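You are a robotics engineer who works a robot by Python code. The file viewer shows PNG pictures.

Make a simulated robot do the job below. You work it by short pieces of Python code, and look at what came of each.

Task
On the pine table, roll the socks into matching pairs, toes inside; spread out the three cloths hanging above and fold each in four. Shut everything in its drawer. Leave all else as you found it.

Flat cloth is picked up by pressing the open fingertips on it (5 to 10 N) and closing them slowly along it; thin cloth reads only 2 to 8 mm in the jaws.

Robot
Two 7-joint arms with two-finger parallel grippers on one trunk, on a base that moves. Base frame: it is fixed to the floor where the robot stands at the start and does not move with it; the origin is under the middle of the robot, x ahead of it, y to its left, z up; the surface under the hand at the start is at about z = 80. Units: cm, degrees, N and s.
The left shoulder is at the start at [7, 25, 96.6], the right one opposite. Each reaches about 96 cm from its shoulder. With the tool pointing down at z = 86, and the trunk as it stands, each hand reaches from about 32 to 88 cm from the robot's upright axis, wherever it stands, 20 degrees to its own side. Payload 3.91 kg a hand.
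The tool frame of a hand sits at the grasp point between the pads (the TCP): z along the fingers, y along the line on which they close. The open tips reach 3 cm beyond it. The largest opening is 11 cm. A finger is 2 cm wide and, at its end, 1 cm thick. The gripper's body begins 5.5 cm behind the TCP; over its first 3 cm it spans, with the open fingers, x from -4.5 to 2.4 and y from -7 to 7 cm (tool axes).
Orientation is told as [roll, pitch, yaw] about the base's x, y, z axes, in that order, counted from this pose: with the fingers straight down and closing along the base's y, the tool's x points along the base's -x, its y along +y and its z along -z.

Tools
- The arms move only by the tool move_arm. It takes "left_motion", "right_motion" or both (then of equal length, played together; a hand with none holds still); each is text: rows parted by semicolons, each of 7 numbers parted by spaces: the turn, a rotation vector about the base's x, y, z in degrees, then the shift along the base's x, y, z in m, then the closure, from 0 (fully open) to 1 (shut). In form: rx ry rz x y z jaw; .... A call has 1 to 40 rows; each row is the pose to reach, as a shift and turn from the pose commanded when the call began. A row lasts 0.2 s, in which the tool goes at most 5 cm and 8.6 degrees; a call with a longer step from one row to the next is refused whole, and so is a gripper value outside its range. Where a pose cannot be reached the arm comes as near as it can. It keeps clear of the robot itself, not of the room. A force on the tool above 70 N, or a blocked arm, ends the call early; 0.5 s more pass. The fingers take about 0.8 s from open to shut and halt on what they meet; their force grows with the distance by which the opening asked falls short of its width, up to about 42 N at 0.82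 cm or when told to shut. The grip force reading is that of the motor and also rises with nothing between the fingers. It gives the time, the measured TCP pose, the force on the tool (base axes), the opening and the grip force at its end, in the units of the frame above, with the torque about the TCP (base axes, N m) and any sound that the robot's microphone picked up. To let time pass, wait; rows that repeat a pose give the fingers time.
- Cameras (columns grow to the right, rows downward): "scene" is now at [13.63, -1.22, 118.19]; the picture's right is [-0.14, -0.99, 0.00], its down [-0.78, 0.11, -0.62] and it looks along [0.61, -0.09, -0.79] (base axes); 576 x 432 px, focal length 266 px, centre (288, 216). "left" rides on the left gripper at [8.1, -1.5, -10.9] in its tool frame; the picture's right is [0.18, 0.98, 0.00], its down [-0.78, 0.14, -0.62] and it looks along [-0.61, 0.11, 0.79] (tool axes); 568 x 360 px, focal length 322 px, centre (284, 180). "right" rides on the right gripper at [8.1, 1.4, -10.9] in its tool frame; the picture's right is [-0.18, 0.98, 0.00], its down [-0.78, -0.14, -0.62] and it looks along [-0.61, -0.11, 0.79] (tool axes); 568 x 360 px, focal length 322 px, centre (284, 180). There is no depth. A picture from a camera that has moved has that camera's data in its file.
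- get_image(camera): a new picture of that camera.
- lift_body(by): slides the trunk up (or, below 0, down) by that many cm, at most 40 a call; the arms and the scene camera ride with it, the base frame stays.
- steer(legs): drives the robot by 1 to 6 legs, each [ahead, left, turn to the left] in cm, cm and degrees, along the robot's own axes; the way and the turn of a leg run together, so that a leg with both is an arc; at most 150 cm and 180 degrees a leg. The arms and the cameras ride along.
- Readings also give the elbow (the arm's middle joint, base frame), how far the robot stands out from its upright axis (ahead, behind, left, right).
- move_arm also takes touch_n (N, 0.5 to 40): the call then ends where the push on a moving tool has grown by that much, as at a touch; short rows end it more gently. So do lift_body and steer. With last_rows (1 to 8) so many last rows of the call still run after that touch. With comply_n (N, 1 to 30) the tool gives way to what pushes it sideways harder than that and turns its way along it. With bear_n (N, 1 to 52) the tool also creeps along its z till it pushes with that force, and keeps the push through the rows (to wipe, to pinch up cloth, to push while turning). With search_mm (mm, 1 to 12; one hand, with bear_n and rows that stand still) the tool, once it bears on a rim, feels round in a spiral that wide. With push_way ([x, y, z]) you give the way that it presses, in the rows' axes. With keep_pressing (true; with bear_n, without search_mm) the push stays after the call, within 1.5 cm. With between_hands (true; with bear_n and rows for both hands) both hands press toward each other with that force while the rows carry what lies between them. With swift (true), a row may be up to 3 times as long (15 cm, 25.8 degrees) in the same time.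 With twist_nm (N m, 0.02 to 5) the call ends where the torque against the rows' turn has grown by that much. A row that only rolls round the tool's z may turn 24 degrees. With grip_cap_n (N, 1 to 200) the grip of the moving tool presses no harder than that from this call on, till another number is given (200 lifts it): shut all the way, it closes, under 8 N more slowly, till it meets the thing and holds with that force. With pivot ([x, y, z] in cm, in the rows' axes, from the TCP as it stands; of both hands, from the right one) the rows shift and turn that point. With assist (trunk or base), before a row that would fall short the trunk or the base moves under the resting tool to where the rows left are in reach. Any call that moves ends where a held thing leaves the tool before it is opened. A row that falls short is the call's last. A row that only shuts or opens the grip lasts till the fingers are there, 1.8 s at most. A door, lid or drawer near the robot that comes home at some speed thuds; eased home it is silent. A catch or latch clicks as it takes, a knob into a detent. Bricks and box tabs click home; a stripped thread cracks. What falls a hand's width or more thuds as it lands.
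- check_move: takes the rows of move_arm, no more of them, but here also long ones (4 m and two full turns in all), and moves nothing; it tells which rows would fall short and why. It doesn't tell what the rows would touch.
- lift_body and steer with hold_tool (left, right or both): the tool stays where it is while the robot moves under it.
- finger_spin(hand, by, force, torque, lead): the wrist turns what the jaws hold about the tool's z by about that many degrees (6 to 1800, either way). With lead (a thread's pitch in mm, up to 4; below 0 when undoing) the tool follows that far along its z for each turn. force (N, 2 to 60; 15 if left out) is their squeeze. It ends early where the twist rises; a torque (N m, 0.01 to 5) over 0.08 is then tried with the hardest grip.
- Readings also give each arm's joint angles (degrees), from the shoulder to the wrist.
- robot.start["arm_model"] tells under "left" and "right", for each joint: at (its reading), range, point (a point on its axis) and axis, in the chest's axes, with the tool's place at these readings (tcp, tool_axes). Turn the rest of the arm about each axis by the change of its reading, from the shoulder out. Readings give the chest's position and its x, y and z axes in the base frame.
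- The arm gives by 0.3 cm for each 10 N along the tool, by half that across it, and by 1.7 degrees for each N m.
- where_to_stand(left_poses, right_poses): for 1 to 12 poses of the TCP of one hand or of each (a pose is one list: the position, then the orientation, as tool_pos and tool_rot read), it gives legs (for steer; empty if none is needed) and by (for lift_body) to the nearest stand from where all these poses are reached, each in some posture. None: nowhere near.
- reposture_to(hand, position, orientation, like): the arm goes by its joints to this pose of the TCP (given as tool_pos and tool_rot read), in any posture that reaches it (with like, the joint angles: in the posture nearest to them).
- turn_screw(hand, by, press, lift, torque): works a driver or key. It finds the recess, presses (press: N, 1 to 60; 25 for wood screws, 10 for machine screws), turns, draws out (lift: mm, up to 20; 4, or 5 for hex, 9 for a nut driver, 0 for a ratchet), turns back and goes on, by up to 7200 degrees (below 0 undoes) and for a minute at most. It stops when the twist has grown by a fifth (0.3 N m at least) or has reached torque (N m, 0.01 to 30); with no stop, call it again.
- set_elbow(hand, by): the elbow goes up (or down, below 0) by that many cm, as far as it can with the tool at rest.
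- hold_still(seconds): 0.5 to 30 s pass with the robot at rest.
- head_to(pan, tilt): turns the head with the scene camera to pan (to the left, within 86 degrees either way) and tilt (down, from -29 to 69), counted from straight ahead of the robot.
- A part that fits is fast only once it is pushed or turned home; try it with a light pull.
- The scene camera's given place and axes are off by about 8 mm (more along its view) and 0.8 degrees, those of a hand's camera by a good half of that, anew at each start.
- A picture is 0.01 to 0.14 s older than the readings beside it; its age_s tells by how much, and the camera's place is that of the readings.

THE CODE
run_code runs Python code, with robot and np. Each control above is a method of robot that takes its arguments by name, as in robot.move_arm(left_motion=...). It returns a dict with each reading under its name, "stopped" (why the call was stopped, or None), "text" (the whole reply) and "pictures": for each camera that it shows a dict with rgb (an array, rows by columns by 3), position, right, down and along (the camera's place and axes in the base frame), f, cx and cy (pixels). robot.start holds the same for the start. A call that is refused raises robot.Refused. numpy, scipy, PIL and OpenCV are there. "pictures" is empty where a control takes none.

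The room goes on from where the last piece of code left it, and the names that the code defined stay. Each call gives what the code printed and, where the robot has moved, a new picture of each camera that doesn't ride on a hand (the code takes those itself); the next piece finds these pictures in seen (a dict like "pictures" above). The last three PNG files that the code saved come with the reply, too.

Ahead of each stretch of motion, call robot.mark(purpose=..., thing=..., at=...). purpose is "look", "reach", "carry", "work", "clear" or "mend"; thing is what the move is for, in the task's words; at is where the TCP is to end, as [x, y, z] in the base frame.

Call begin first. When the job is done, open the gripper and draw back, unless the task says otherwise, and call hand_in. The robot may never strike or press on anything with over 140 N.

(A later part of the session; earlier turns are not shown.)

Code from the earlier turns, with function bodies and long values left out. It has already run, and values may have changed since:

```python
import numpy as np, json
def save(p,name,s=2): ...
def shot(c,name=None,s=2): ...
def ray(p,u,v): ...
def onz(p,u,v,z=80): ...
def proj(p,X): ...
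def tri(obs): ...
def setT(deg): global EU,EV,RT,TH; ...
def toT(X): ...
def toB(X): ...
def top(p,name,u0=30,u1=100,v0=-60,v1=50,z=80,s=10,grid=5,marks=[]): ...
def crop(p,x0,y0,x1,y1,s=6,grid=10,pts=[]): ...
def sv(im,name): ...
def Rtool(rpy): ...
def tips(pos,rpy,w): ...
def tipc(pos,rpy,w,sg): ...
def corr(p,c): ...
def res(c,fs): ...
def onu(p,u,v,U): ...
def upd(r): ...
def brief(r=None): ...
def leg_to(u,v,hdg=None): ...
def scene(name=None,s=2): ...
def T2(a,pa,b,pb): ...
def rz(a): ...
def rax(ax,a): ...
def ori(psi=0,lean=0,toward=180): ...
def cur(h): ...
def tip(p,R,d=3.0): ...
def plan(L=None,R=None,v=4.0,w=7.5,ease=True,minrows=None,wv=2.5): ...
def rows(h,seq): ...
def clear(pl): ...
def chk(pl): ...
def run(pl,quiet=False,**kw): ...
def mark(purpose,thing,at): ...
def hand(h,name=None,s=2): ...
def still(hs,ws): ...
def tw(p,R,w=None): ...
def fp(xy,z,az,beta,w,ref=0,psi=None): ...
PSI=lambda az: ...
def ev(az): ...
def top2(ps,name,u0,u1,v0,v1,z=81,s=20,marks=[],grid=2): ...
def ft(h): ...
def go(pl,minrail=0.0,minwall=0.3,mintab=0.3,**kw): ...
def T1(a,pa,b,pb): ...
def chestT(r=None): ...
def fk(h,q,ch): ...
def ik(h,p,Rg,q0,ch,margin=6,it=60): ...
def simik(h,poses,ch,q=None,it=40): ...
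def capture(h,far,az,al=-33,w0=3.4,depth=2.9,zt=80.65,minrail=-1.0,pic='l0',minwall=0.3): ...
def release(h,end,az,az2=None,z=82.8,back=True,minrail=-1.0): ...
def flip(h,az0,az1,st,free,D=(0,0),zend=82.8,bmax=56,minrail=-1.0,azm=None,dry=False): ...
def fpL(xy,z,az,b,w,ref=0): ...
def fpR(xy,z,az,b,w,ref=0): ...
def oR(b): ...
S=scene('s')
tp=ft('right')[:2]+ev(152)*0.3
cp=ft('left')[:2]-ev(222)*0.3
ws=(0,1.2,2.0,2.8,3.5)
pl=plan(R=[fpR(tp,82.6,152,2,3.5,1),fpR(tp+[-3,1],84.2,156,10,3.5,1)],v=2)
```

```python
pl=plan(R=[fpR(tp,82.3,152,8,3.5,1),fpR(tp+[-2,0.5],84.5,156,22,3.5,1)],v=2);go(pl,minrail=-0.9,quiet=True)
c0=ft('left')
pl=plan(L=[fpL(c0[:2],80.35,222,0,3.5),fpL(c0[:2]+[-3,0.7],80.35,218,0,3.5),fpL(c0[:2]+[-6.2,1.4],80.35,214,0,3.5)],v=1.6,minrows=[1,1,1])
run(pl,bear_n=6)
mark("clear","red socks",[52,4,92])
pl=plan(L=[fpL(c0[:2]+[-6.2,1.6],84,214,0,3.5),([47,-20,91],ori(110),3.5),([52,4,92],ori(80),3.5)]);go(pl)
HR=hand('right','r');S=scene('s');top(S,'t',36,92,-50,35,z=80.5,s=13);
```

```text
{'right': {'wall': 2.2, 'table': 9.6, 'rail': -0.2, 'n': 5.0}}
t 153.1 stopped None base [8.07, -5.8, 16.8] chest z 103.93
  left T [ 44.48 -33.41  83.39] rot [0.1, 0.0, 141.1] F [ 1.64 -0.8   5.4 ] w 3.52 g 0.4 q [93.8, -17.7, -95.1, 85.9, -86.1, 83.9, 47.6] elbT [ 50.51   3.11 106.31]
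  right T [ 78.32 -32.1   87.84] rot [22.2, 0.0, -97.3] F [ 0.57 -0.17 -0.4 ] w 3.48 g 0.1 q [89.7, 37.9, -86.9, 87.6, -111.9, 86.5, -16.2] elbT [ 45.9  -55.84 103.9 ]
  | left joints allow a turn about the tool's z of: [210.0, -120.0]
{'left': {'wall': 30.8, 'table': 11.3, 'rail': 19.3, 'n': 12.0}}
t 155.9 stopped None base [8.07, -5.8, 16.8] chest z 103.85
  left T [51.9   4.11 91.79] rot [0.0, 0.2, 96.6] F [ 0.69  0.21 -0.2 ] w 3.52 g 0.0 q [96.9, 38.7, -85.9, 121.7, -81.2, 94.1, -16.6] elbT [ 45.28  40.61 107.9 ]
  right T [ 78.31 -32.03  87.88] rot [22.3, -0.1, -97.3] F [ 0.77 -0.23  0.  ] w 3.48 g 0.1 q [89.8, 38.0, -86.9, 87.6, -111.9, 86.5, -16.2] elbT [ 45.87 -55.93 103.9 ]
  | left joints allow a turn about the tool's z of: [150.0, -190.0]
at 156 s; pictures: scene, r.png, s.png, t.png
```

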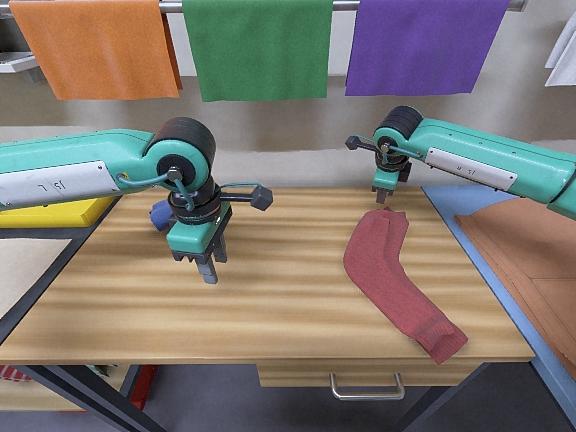

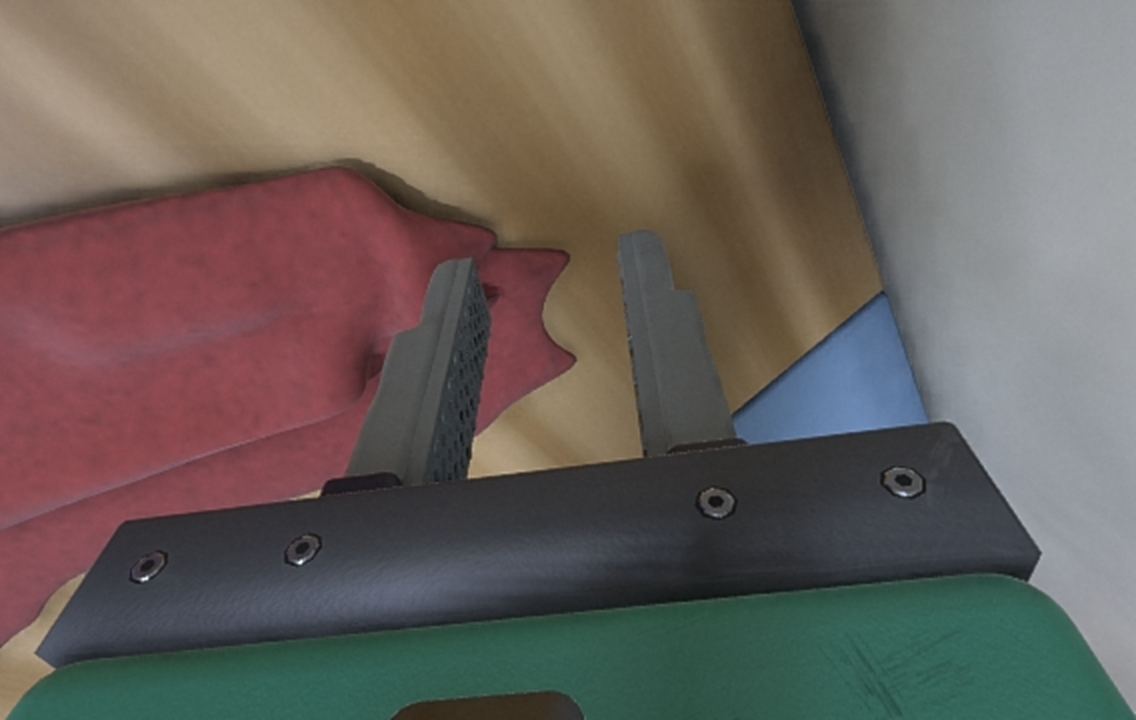

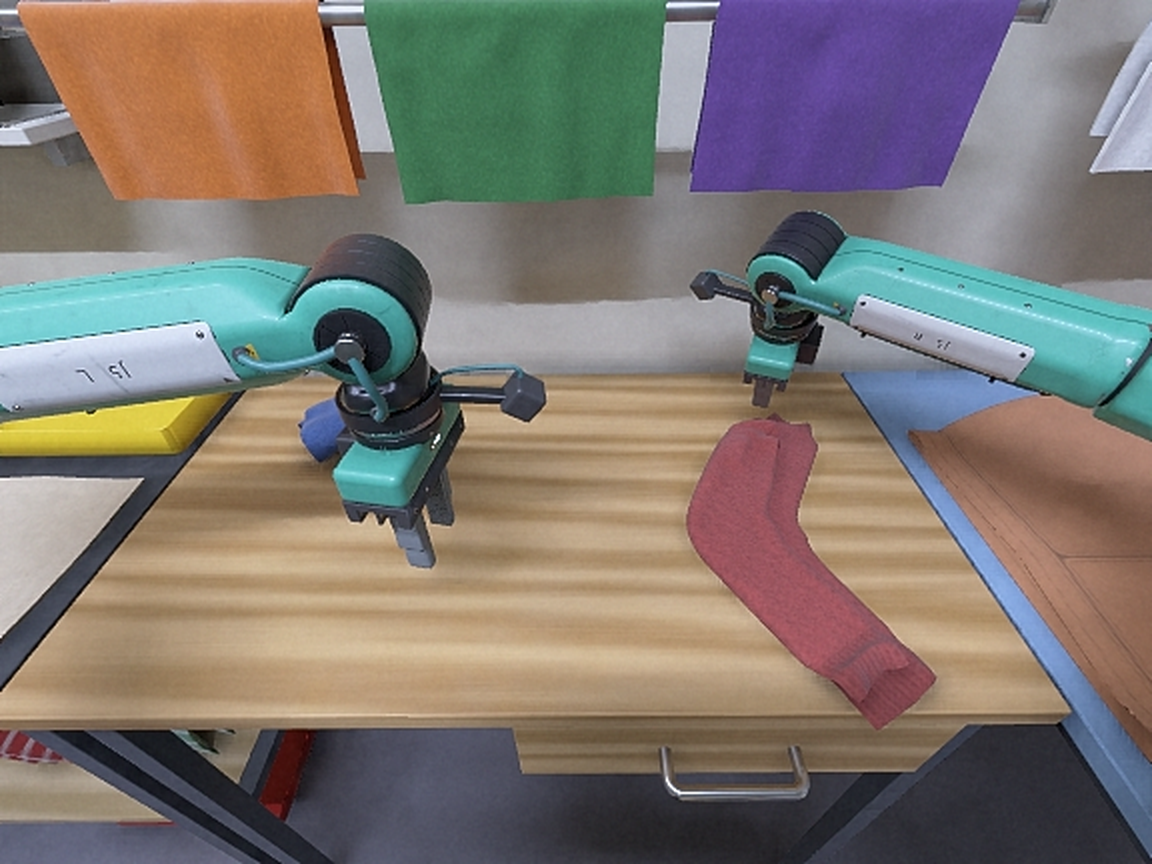

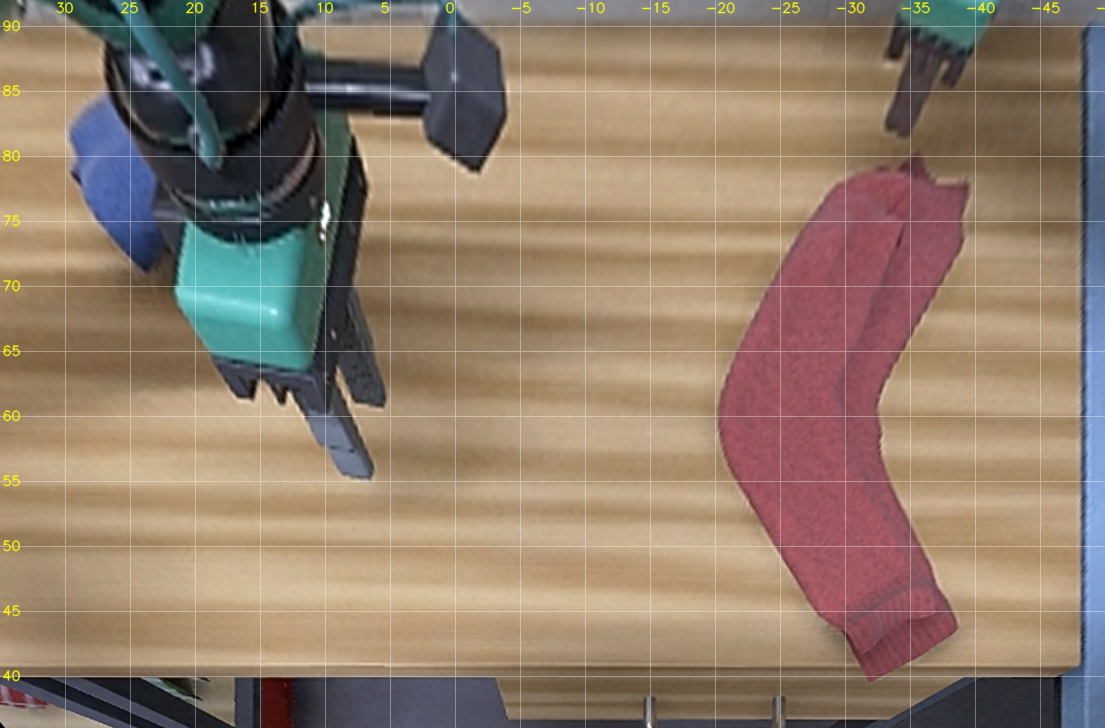

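```python
top2([HR,S],'t',60,86,-44,-18,z=80.7,s=24)
im=crop(HR,60,60,320,280,4,grid=20);sv((255*(im/255.)**0.7).astype('uint8'),'a')
im=crop(S,335,195,425,290,9);sv((255*(im/255.)**0.8).astype('uint8'),'b')
```

```text
at 156 s; pictures: t.png, a.png, b.png
```

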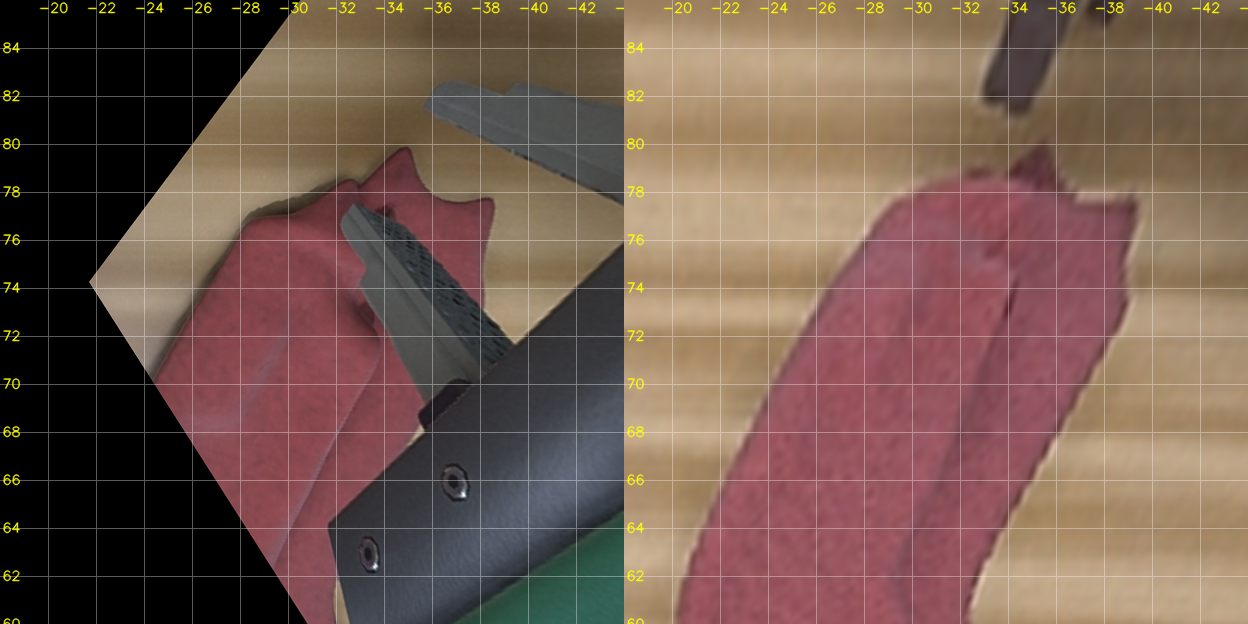

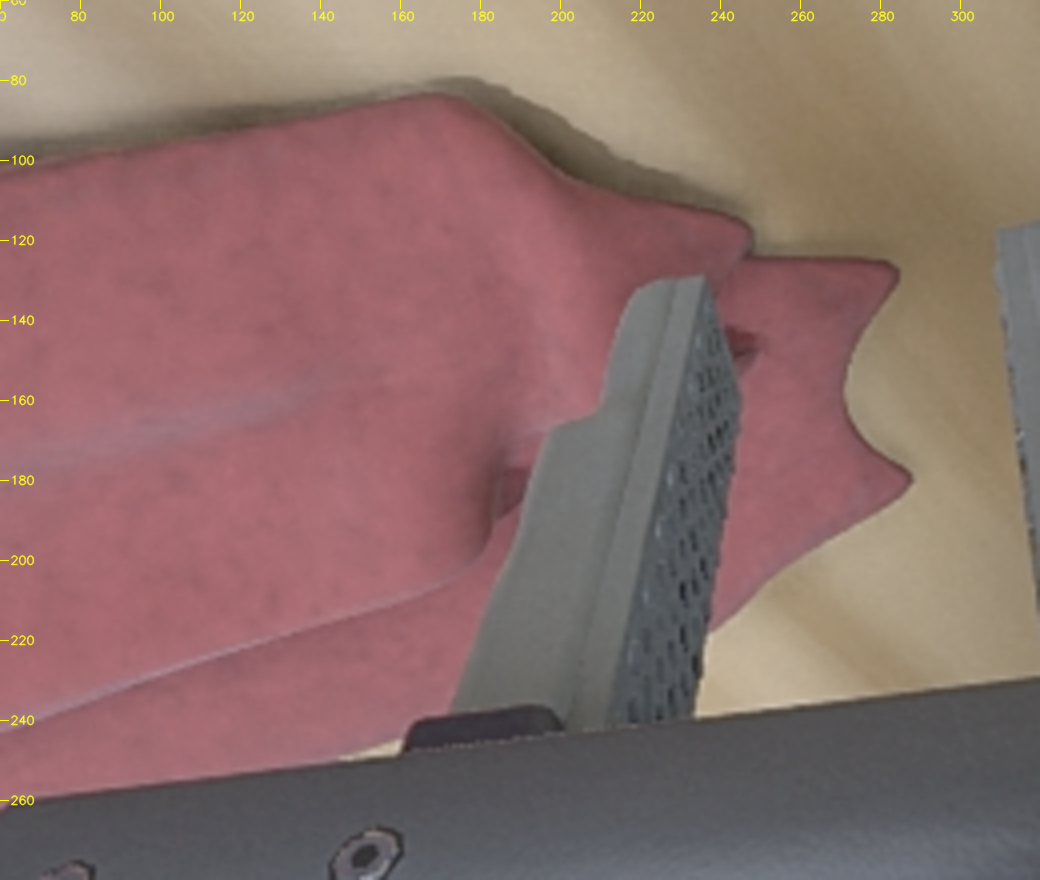

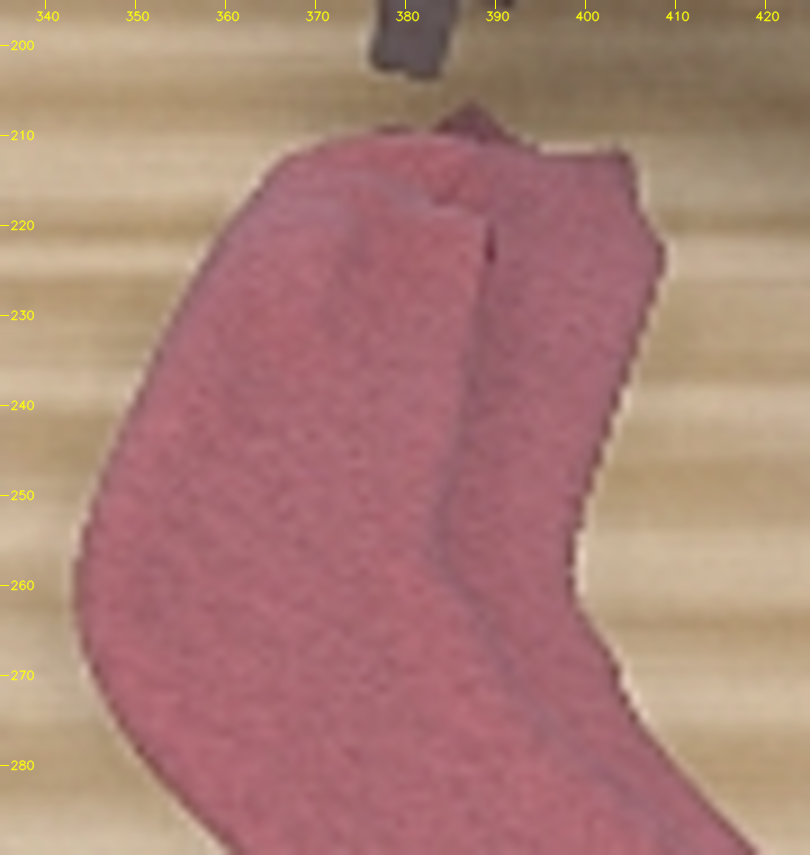

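```python
az=153;e=ev(az);w0=3.8;nf=np.array([74.9,-33.1])
mark("reach","toes of the red socks",[76.7,-34,83.8])
pl=plan(R=[fpR(nf+[0.5,0],83.2,az,8,w0,1),fpR(nf,82.0,az,-2,w0,1),fpR(nf,81.3,az,-4,w0,1)],v=1.8);go(pl,minrail=-0.9,quiet=True)
HR=hand('right','r0')
run({'right':[fpR(nf,z,az,-4,w0,1) for z in (81.1,81.0,81.0)]},bear_n=7)
z=ft('right')[2];print(z)
run({'right':[fpR(nf,z+w*0.035,az,-4,w,1) for w in (3.2,2.6,2.0,1.4,0.8,0,0)]},bear_n=7)
HR=hand('right','r')
```

```text
{'right': {'wall': 5.7, 'table': 9.2, 'rail': -0.0, 'n': 5.0}}
t 158.1 stopped None base [8.07, -5.8, 16.8] chest z 103.89
  left T [51.84  4.09 91.84] rot [0.0, 0.1, 96.7] F [0.37 0.2  0.  ] w 3.52 g 0.1 q [96.9, 38.6, -85.9, 121.6, -81.2, 94.1, -16.5] elbT [ 45.37  40.57 107.92]
  right T [ 76.75 -33.98  83.6 ] rot [-3.7, 0.2, -100.4] F [-0.13 -0.79  6.6 ] w 3.77 g 0.2 q [85.0, 36.1, -82.9, 72.7, -91.7, 94.1, -26.5] elbT [ 46.51 -54.88 101.29]
  | right joints allow a turn about the tool's z of: [200.0, -140.0]
80.60627138411378
t 159.8 stopped None base [8.07, -5.8, 16.8] chest z 103.87
  left T [51.89  4.08 91.81] rot [0.0, 0.1, 96.7] F [0.53 0.36 0.1 ] w 3.52 g 0.1 q [96.9, 38.6, -85.9, 121.6, -81.2, 94.1, -16.5] elbT [ 45.37  40.57 107.92]
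  right T [ 75.42 -33.38  83.64] rot [-4.4, -0.2, -100.3] F [ 2.4  -1.03  7.5 ] w 0.35 g 27.7 q [84.9, 37.0, -82.8, 75.7, -91.2, 94.8, -24.4] elbT [ 46.16 -55.28 101.19]
  | right joints allow a turn about the tool's z of: [190.0, -140.0]
at 160 s; pictures: scene, r0.png, r.png
```

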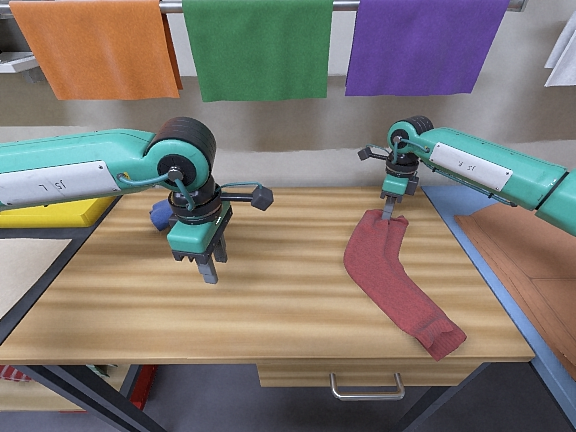

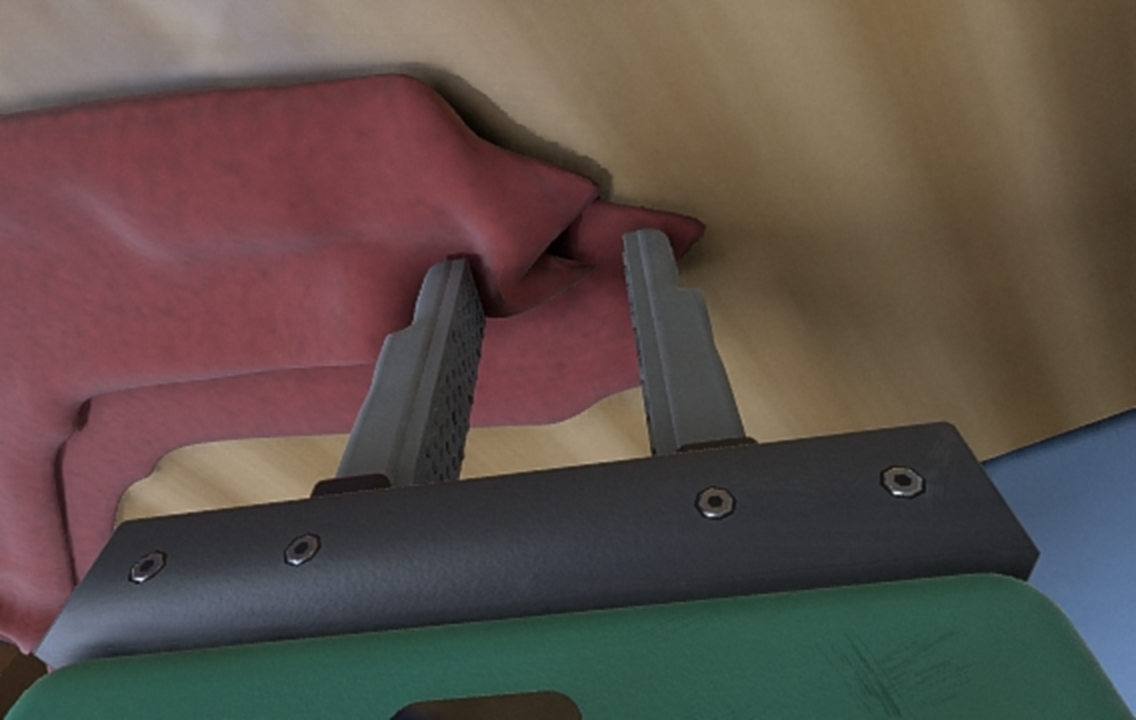

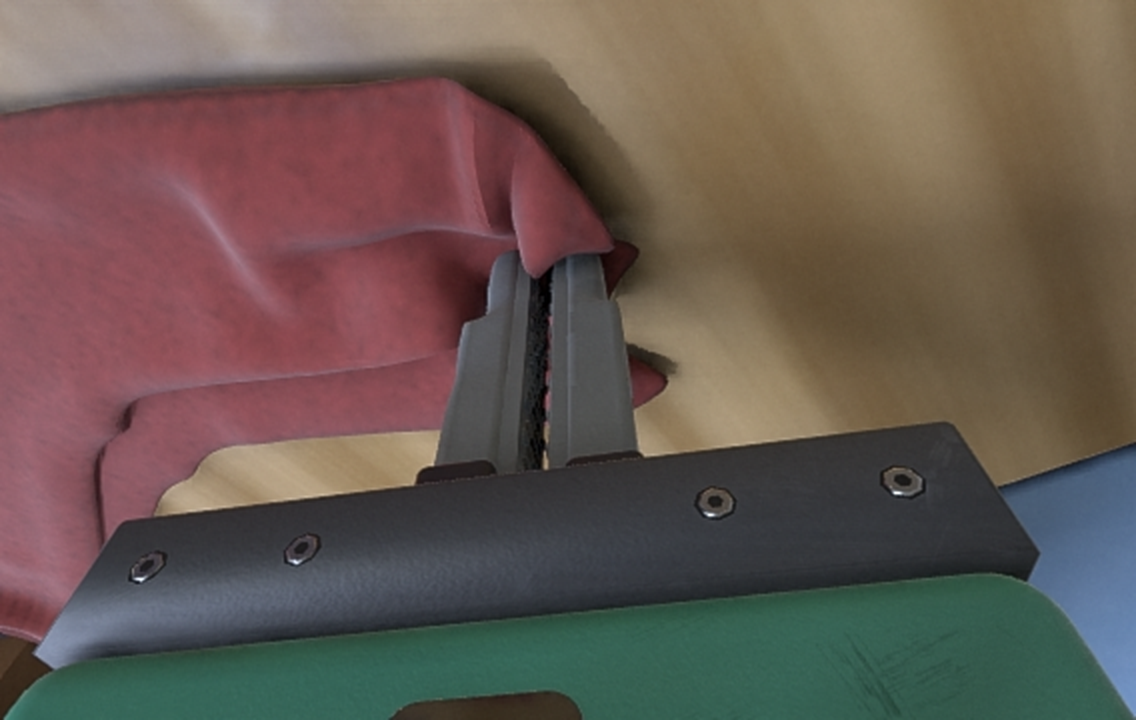

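```python
PSI=lambda az: az-270
az=154;e=ev(az);o=ft('right')[:2]
mark("work","roll the red socks",[*(o+e*7),84.3])
pl=plan(R=[fp(o+e*s,z,az,b,0) for s,z,b in [(0.1,82.4,6),(0.6,84.2,24),(1.6,84.7,42),(3.4,83.7,52),(5.0,82.6,52)]],v=1.8,w=7.5)
chk(pl);go(pl,minrail=-0.9)
HR=hand('right','r');S=scene('s')
```

```text
{'right': {'wall': np.float64(7.9), 'table': np.float64(2.3), 'rail': np.float64(1.5), 'n': 10}}
every row is in reach
{'right': {'wall': 7.9, 'table': 2.3, 'rail': 1.5, 'n': 10.0}}
t 162.2 stopped None base [8.07, -5.8, 16.8] chest z 103.93
  left T [51.91  4.07 91.82] rot [0.0, 0.1, 96.7] F [0.31 0.33 0.3 ] w 3.52 g 0.0 q [96.8, 38.6, -85.9, 121.6, -81.2, 94.1, -16.5] elbT [ 45.37  40.57 108.  ]
  right T [ 68.51 -30.02  84.15] rot [52.0, -0.1, -99.4] F [ 0.86 -0.26  0.2 ] w 0.35 g 27.0 q [85.5, 42.5, -97.4, 117.6, -148.7, 94.6, 13.4] elbT [ 43.74 -58.44 101.28]
  | right joints allow a turn about the tool's z of: [180.0, -210.0]
at 162 s; pictures: scene, r.png, s.png
```

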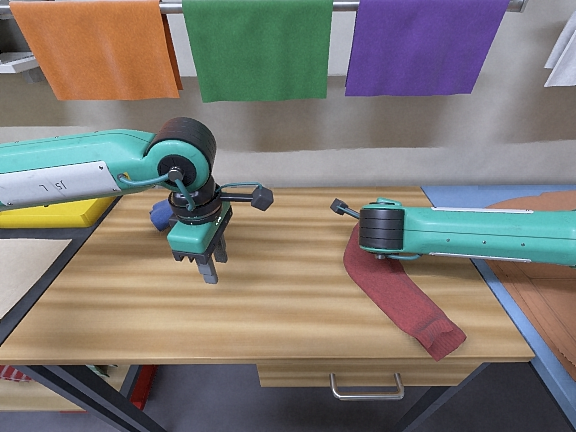

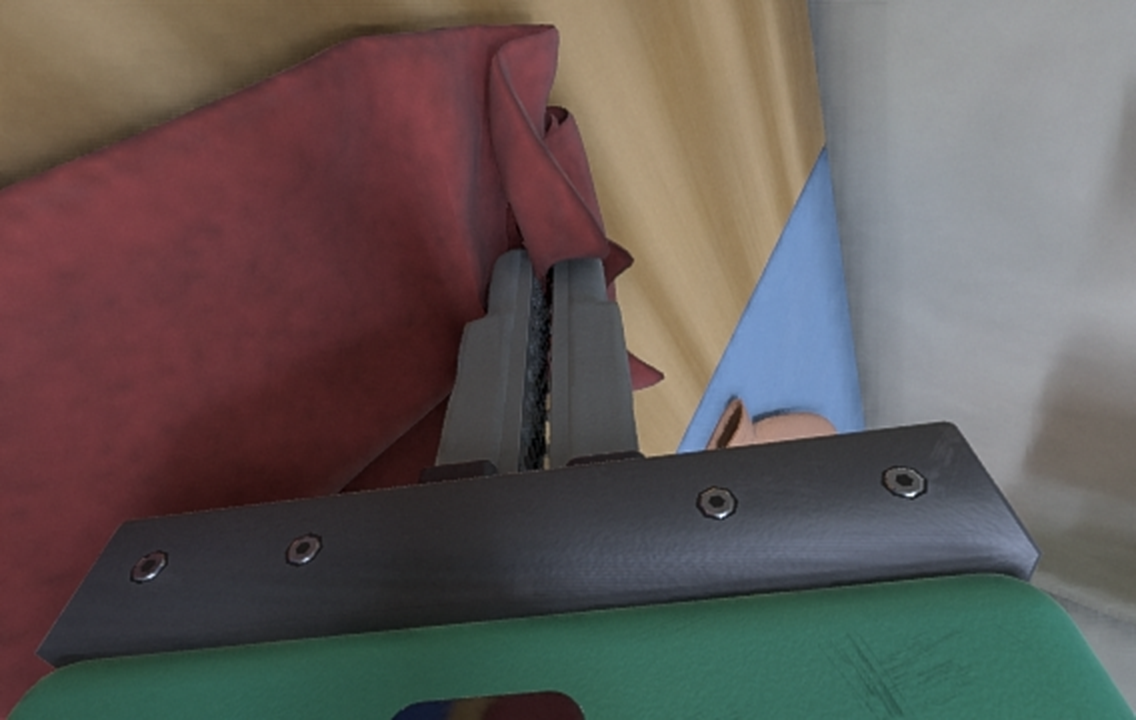

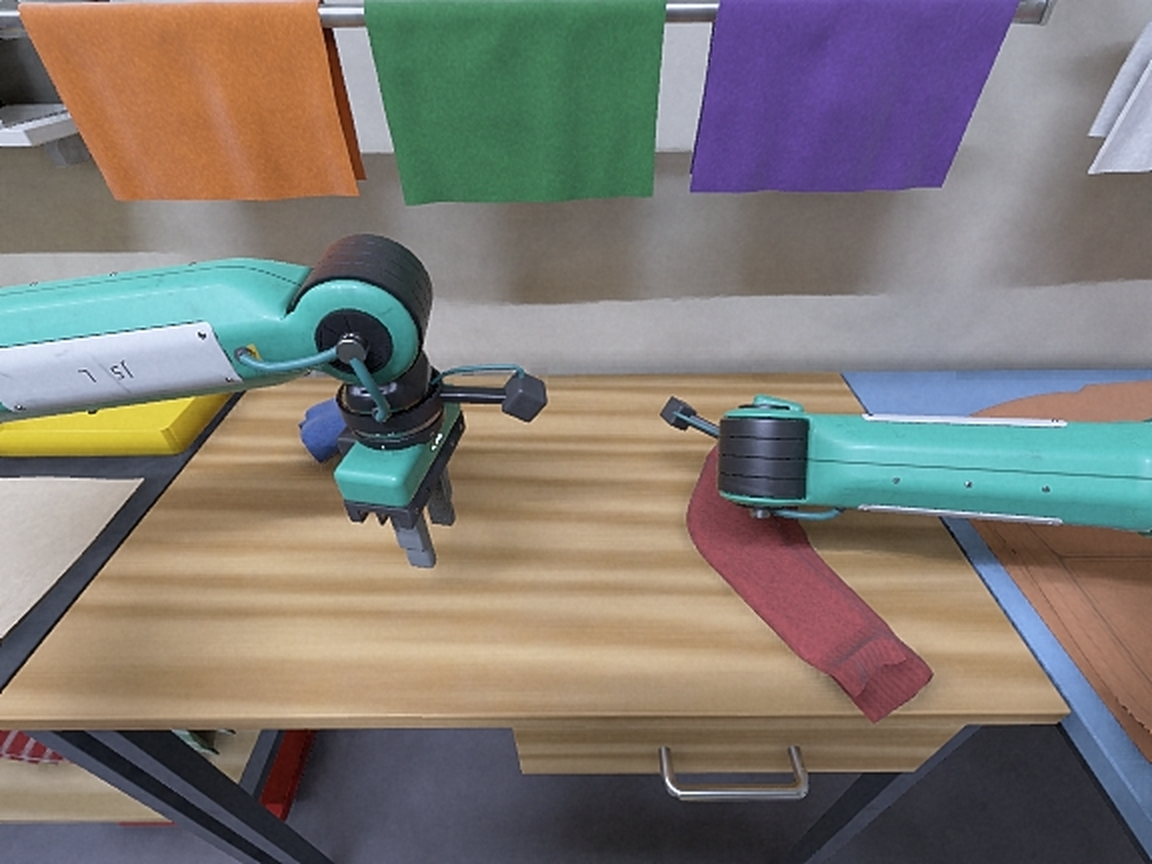

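```python
mark("work","roll the red socks",[*(o+e*12),85])
pl=plan(R=[fp(o+e*6.4,82.2,az,52,0,1)],v=1.2,ease=False)
pl['right']+=[fp(o+e*6.5,82.2,az,52,w,1) for w in(1.3,2.3)]
go(pl,quiet=True);HR=hand('right','r0')
pl=plan(R=[fp(o+e*9.0,82.3,az,52,1.8,1),fp(o+e*11.5,82.4,az,50,1.4,1),fp(o+e*12,85.0,az,30,2.6,1),fp(o+e*7.5,85.8,az,-2,3.6,1)],v=1.8,w=7.5)
go(pl,minrail=-1)
HR=hand('right','r');S=scene();top2([HR,S],'t',58,84,-44,-18,z=81.2,s=24)
```

```text
{'right': {'wall': 21.6, 'table': 2.2, 'rail': 17.3, 'n': 3.0}}
{'right': {'wall': 12.7, 'table': 2.7, 'rail': 1.0, 'n': 11.0}}
t 166.2 stopped None base [8.07, -5.8, 16.8] chest z 104.06
  left T [51.89  4.07 91.81] rot [0.0, 0.1, 96.7] F [0.28 0.23 0.3 ] w 3.52 g 0.1 q [96.7, 38.6, -86.0, 121.7, -81.4, 94.0, -16.4] elbT [ 45.37  40.57 108.  ]
  right T [ 70.07 -30.87  88.79] rot [-1.9, 0.3, -99.0] F [ 0.79 -0.13 -0.4 ] w 3.48 g 0.1 q [86.6, 40.8, -79.2, 90.2, -90.8, 98.7, -15.1] elbT [ 44.64 -57.57 102.59]
  | right joints allow a turn about the tool's z of: [180.0, -150.0]
at 166 s; pictures: scene, r0.png, r.png, t.png
```

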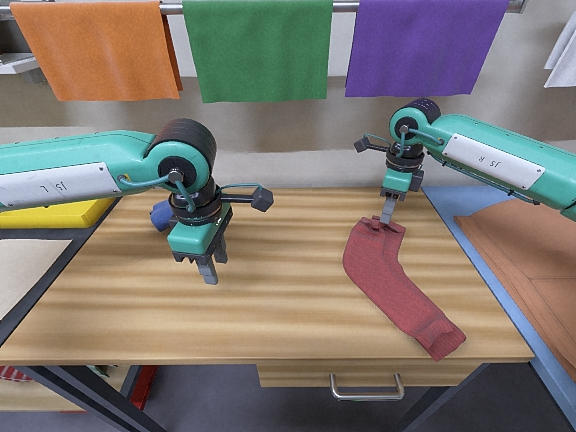

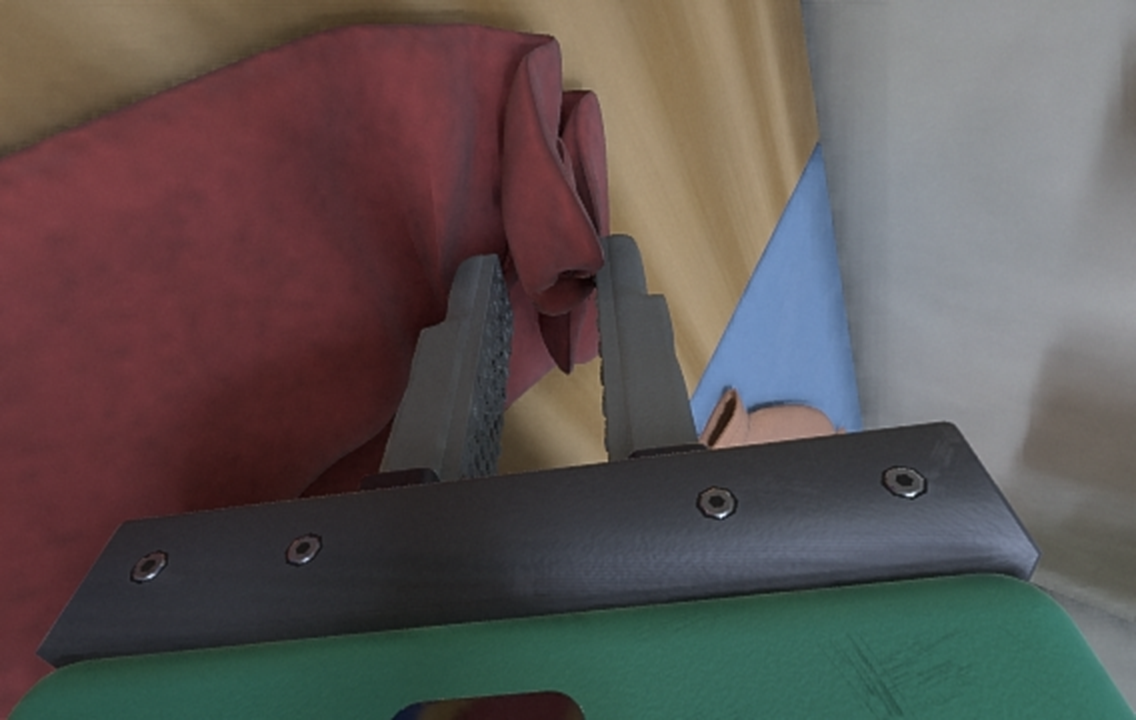

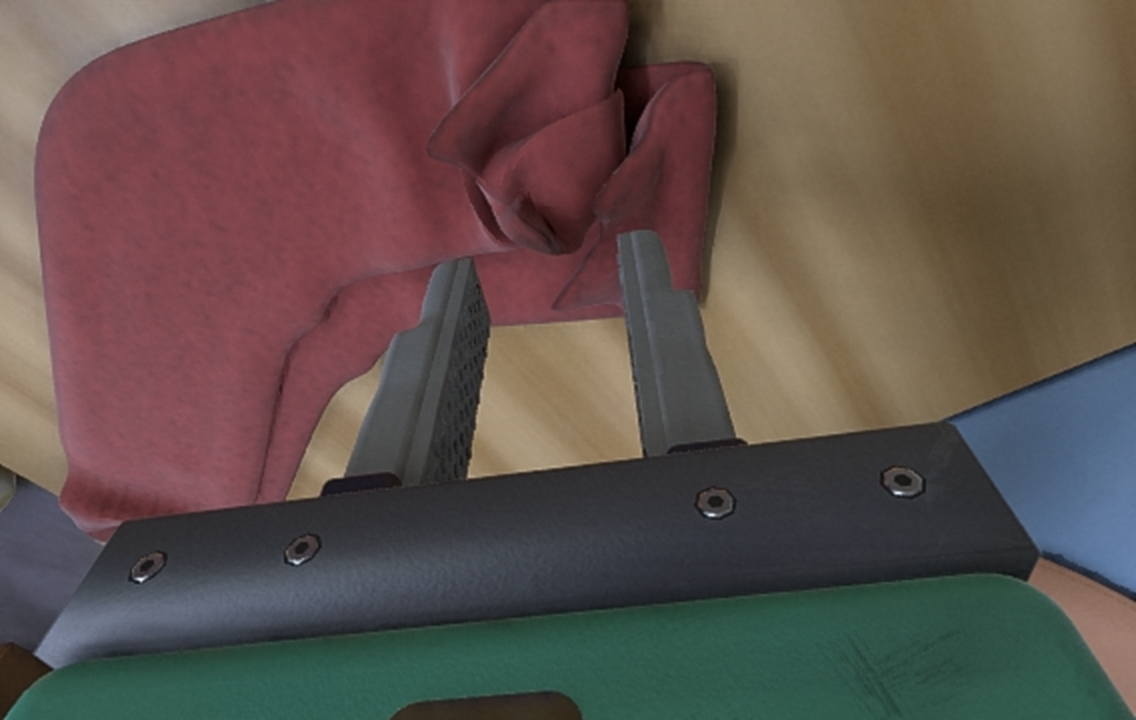

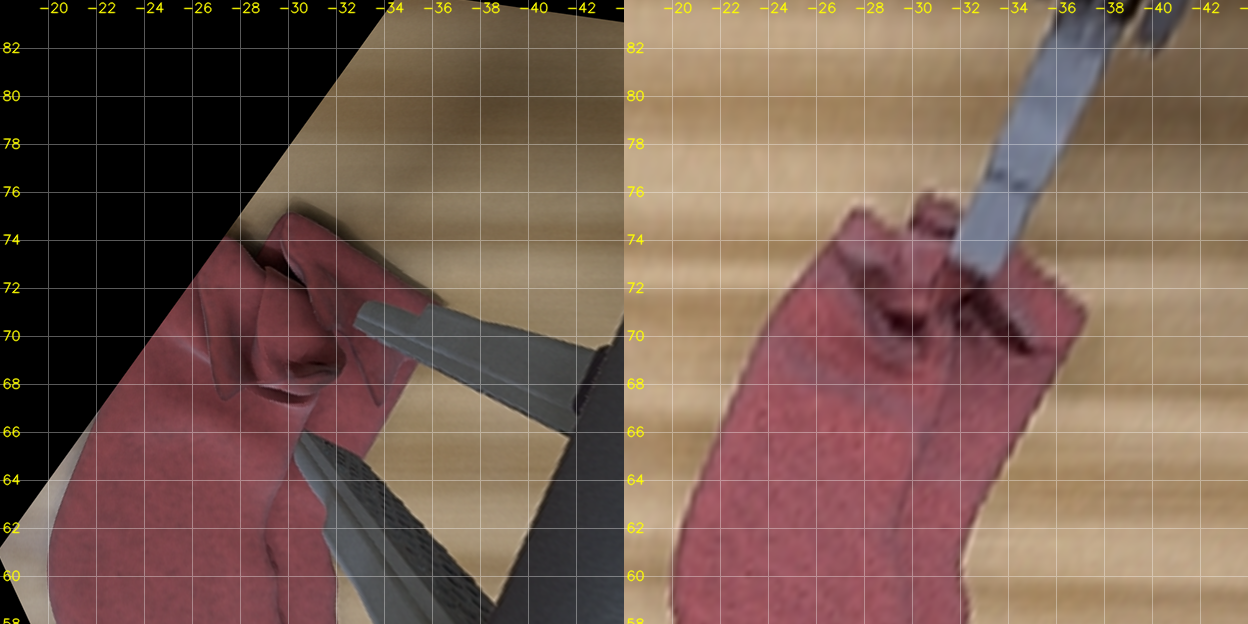

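```python
mark("reach","red roll",[73,-32.3,83.6])
HR=capture('right',[74.3,-32.9],150,al=-32,w0=4.6,depth=4.1,zt=80.9,pic='r')
print(ft('right'))
```

```text
{'right': {'wall': 2.3, 'table': 4.6, 'rail': -1.4, 'n': 14.0}}
Traceback (most recent call last):
  File "code60", line 3, in <module>
    HR=capture('right',[74.3,-32.9],150,al=-32,w0=4.6,depth=4.1,zt=80.9,pic='r')
  File "code42", line 9, in capture
    go(pl,minrail=minrail,minwall=minwall)
    ~~^^^^^^^^^^^^^^^^^^^^^^^^^^^^^^^^^^^^
  File "code23", line 4, in go
    for d in c.values(): assert d['rail']>=minrail and d['wall']>=minwall and d['table']>=mintab,c
                                ^^^^^^^^^^^^^^^^^^^^^^^^^^^^^^^^^^^^^^^^^^^^^^^^^^^^^^^^^^^^^^^^
AssertionError: {'right': {'wall': np.float64(2.3), 'table': np.float64(4.6), 'rail': np.float64(-1.4), 'n': 14}}
at 166 s; pictures: none, as the robot has not moved
```

```python
def capture(h,far,az,al=-33,w0=3.4,depth=2.9,zt=80.65,minrail=-1.0,pic='l0',minwall=0.3,h1=3.2,f1=0.45):
    e=ev(az);far=np.array(far);k='L' if h=='left' else 'R'
    pl=plan(**{k:[fp(far+e*1.0,zt+h1,az,al*f1,w0+0.2,-1),fp(far-e*0.3,zt+1.0,az,al*0.75,w0,-1),fp(far,zt,az,al,w0,-1)]},v=2)
    n=6
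    for i in range(1,n+1):
        f=i/n;pl[h].append(fp(far+e*(depth-0.5)*f,zt,az,al,w0+(0.9-w0)*(max(0,i-1)/(n-1)),-1))
    pl[h]+=[fp(far+e*(depth-0.35),zt,az,al,0,-1)]*2
    go(pl,minrail=minrail,minwall=minwall)
    return hand(h,pic)
HR=capture('right',[74.3,-32.9],150,al=-32,w0=4.6,depth=4.1,zt=80.9,pic='r',h1=2.8,f1=0.2)
print(ft('right'))
```

```text
{'right': {'wall': 2.3, 'table': 4.6, 'rail': -0.2, 'n': 14.0}}
t 169.5 stopped None base [8.07, -5.8, 16.8] chest z 103.97
  left T [51.89  4.08 91.81] rot [0.0, 0.1, 96.7] F [0.37 0.2  0.  ] w 3.52 g 0.0 q [96.8, 38.6, -86.0, 121.7, -81.3, 94.1, -16.4] elbT [ 45.37  40.57 108.  ]
  right T [ 72.32 -31.71  83.69] rot [-32.2, -0.3, -103.5] F [0.14 0.48 4.1 ] w 0.5 g 42.0 q [82.3, 33.0, -81.2, 62.7, -69.5, 106.8, -26.1] elbT [ 47.49 -52.99  99.72]
  | right joints allow a turn about the tool's z of: [200.0, -140.0]
[ 70.93 -30.92  81.15]
at 170 s; pictures: scene, r.png
```

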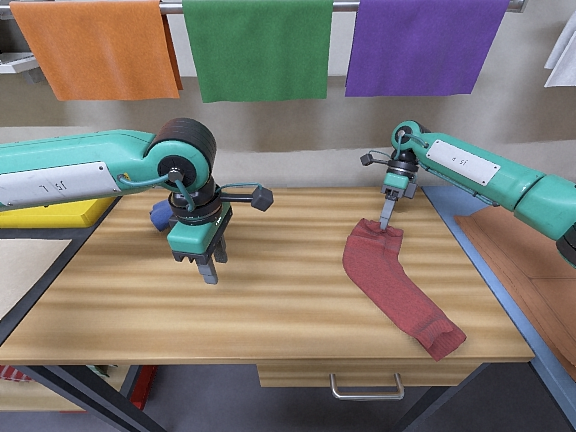

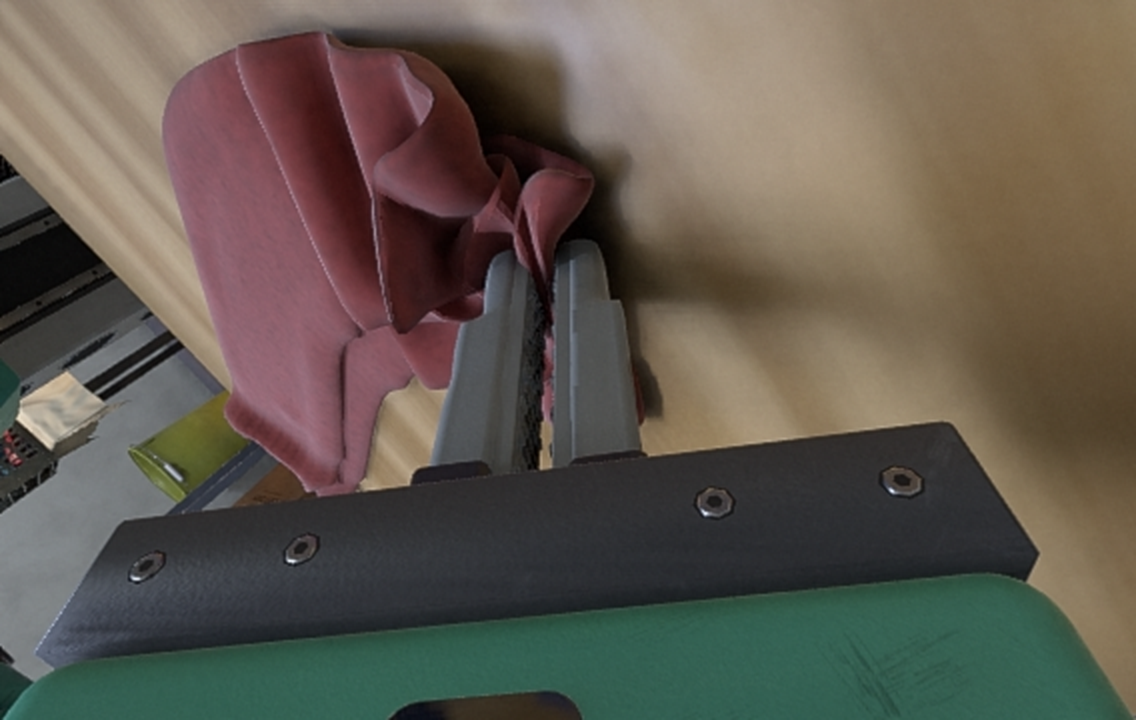

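```python
az=152;e=ev(az);o=ft('right')[:2]
mark("work","roll the red socks",[*(o+e*3),88])
pl=plan(R=[fp(o+e*s,z,az,b,0) for s,z,b in [(0.0,82.6,-16),(0.0,84.8,8),(0.3,86.2,32),(0.9,86.0,52)]],v=2,w=7.5)
chk(pl);go(pl,minrail=-1)
HR=hand('right','r');S=scene();sv(crop(S,320,190,440,300,8),'b')
```

```text
{'right': {'wall': np.float64(5.0), 'table': np.float64(5.6), 'rail': np.float64(0.5), 'n': 13}}
every row is in reach
{'right': {'wall': 5.0, 'table': 5.6, 'rail': 0.5, 'n': 13.0}}
t 172.6 stopped None base [8.07, -5.8, 16.8] chest z 103.74
  left T [51.91  4.07 91.81] rot [0.0, 0.1, 96.7] F [ 0.1  -0.03 -0.3 ] w 3.52 g 0.1 q [97.0, 38.6, -85.8, 121.5, -81.0, 94.2, -16.5] elbT [ 45.37  40.56 107.91]
  right T [ 67.96 -29.38  87.72] rot [52.4, 0.0, -101.0] F [ 0.6  -0.08  0.  ] w 0.45 g 42.2 q [92.0, 41.2, -99.2, 118.9, -143.1, 97.3, 15.6] elbT [ 44.51 -57.72 104.5 ]
  | right joints allow a turn about the tool's z of: [180.0, -210.0]
at 173 s; pictures: scene, r.png, b.png
```

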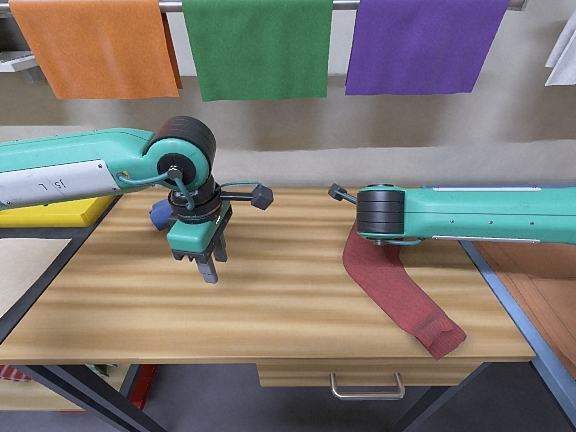

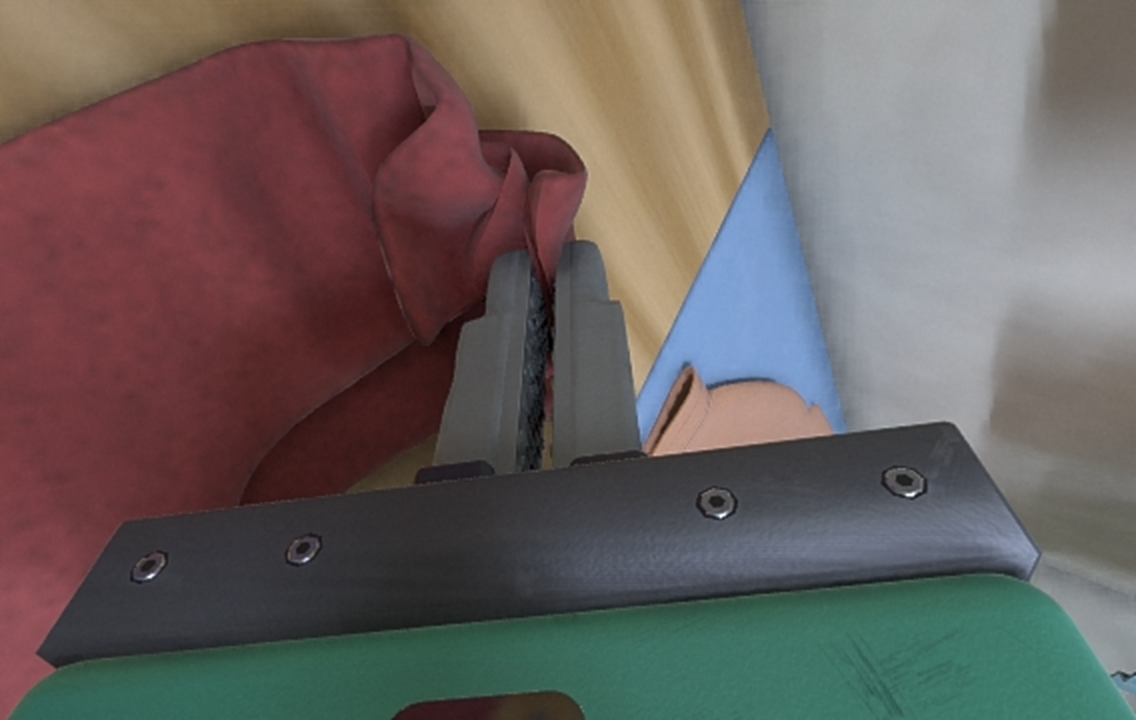

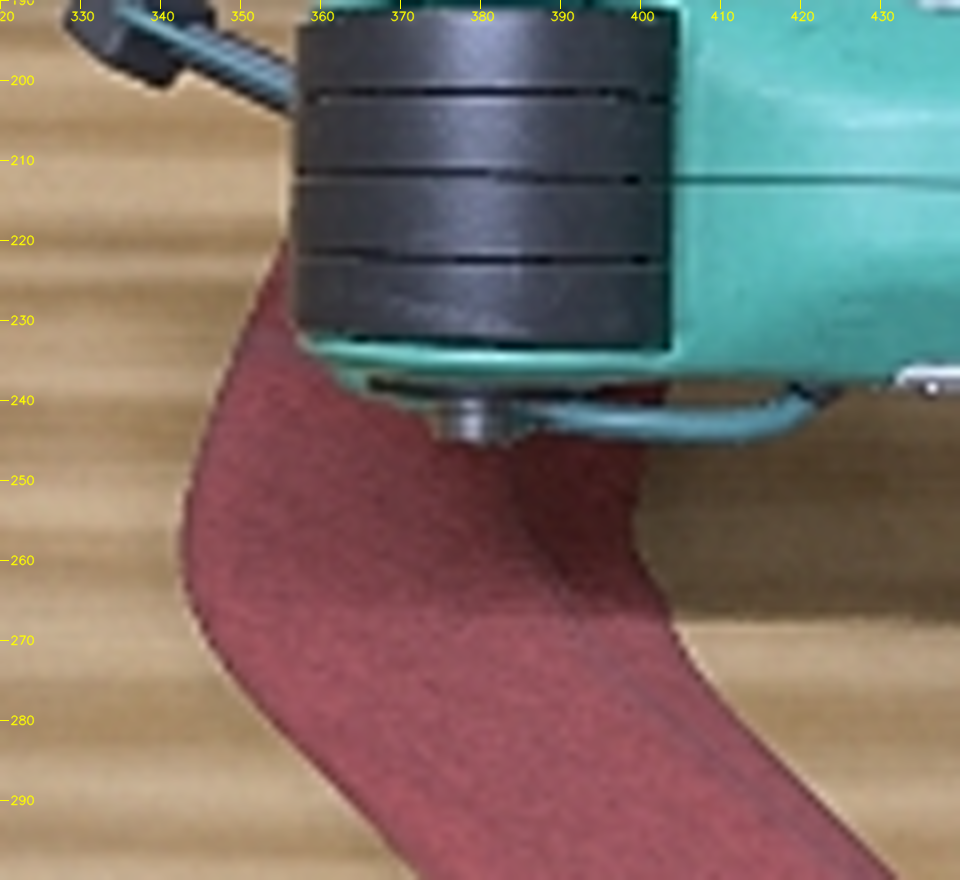

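```python
e=ev(155)
pl=plan(R=[fp(o+e*s,z,a,b,0) for s,z,a,b in [(1.0,84.4,153,57),(3.4,83.7,155,57),(6.0,83.2,158,55),(8.0,82.8,160,52)]],v=1.4,w=6)
chk(pl);go(pl);end=o+e*8.0
HR=hand('right','r0')
mark("clear","red socks",[65,-28,89.5])
release('right',end,160,162,z=82.8)
HR=hand('right','r');S=scene();top2([HR,S],'t',52,78,-42,-16,z=81.6,s=24)
```

```text
{'right': {'wall': np.float64(21.8), 'table': np.float64(2.4), 'rail': np.float64(16.0), 'n': 8}}
every row is in reach
{'right': {'wall': 21.8, 'table': 2.4, 'rail': 16.0, 'n': 8.0}}
t 174.7 stopped None base [8.07, -5.8, 16.8] chest z 103.99
  left T [51.91  4.08 91.8 ] rot [0.0, 0.1, 96.7] F [ 0.18  0.26 -0.2 ] w 3.52 g 0.0 q [96.7, 38.6, -86.0, 121.6, -81.3, 94.0, -16.5] elbT [ 45.37  40.59 108.  ]
  right T [ 61.49 -26.69  84.68] rot [51.8, -0.2, -93.9] F [0.63 0.02 0.  ] w 0.45 g 41.9 q [89.0, 41.3, -102.4, 129.3, -147.7, 99.0, 19.6] elbT [ 44.46 -57.79 103.12]
  | right joints allow a turn about the tool's z of: [170.0, -220.0]
{'right': {'wall': 15.9, 'table': 2.7, 'rail': 2.9, 'n': 12.0}}
t 177.7 stopped None base [8.07, -5.8, 16.8] chest z 103.99
  left T [51.9   4.07 91.81] rot [0.0, 0.1, 96.7] F [ 0.22  0.04 -0.1 ] w 3.52 g 0.1 q [96.8, 38.6, -86.0, 121.7, -81.3, 94.0, -16.4] elbT [ 45.37  40.59 108.  ]
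  right T [ 66.12 -28.37  89.28] rot [-7.9, 0.3, -91.2] F [ 0.33 -0.31 -0.1 ] w 3.95 g 0.0 q [89.9, 40.9, -83.4, 94.4, -82.2, 98.5, -17.7] elbT [ 44.64 -57.56 104.2 ]
  | right joints allow a turn about the tool's z of: [190.0, -150.0]
at 178 s; pictures: scene, r0.png, r.png, t.png
```

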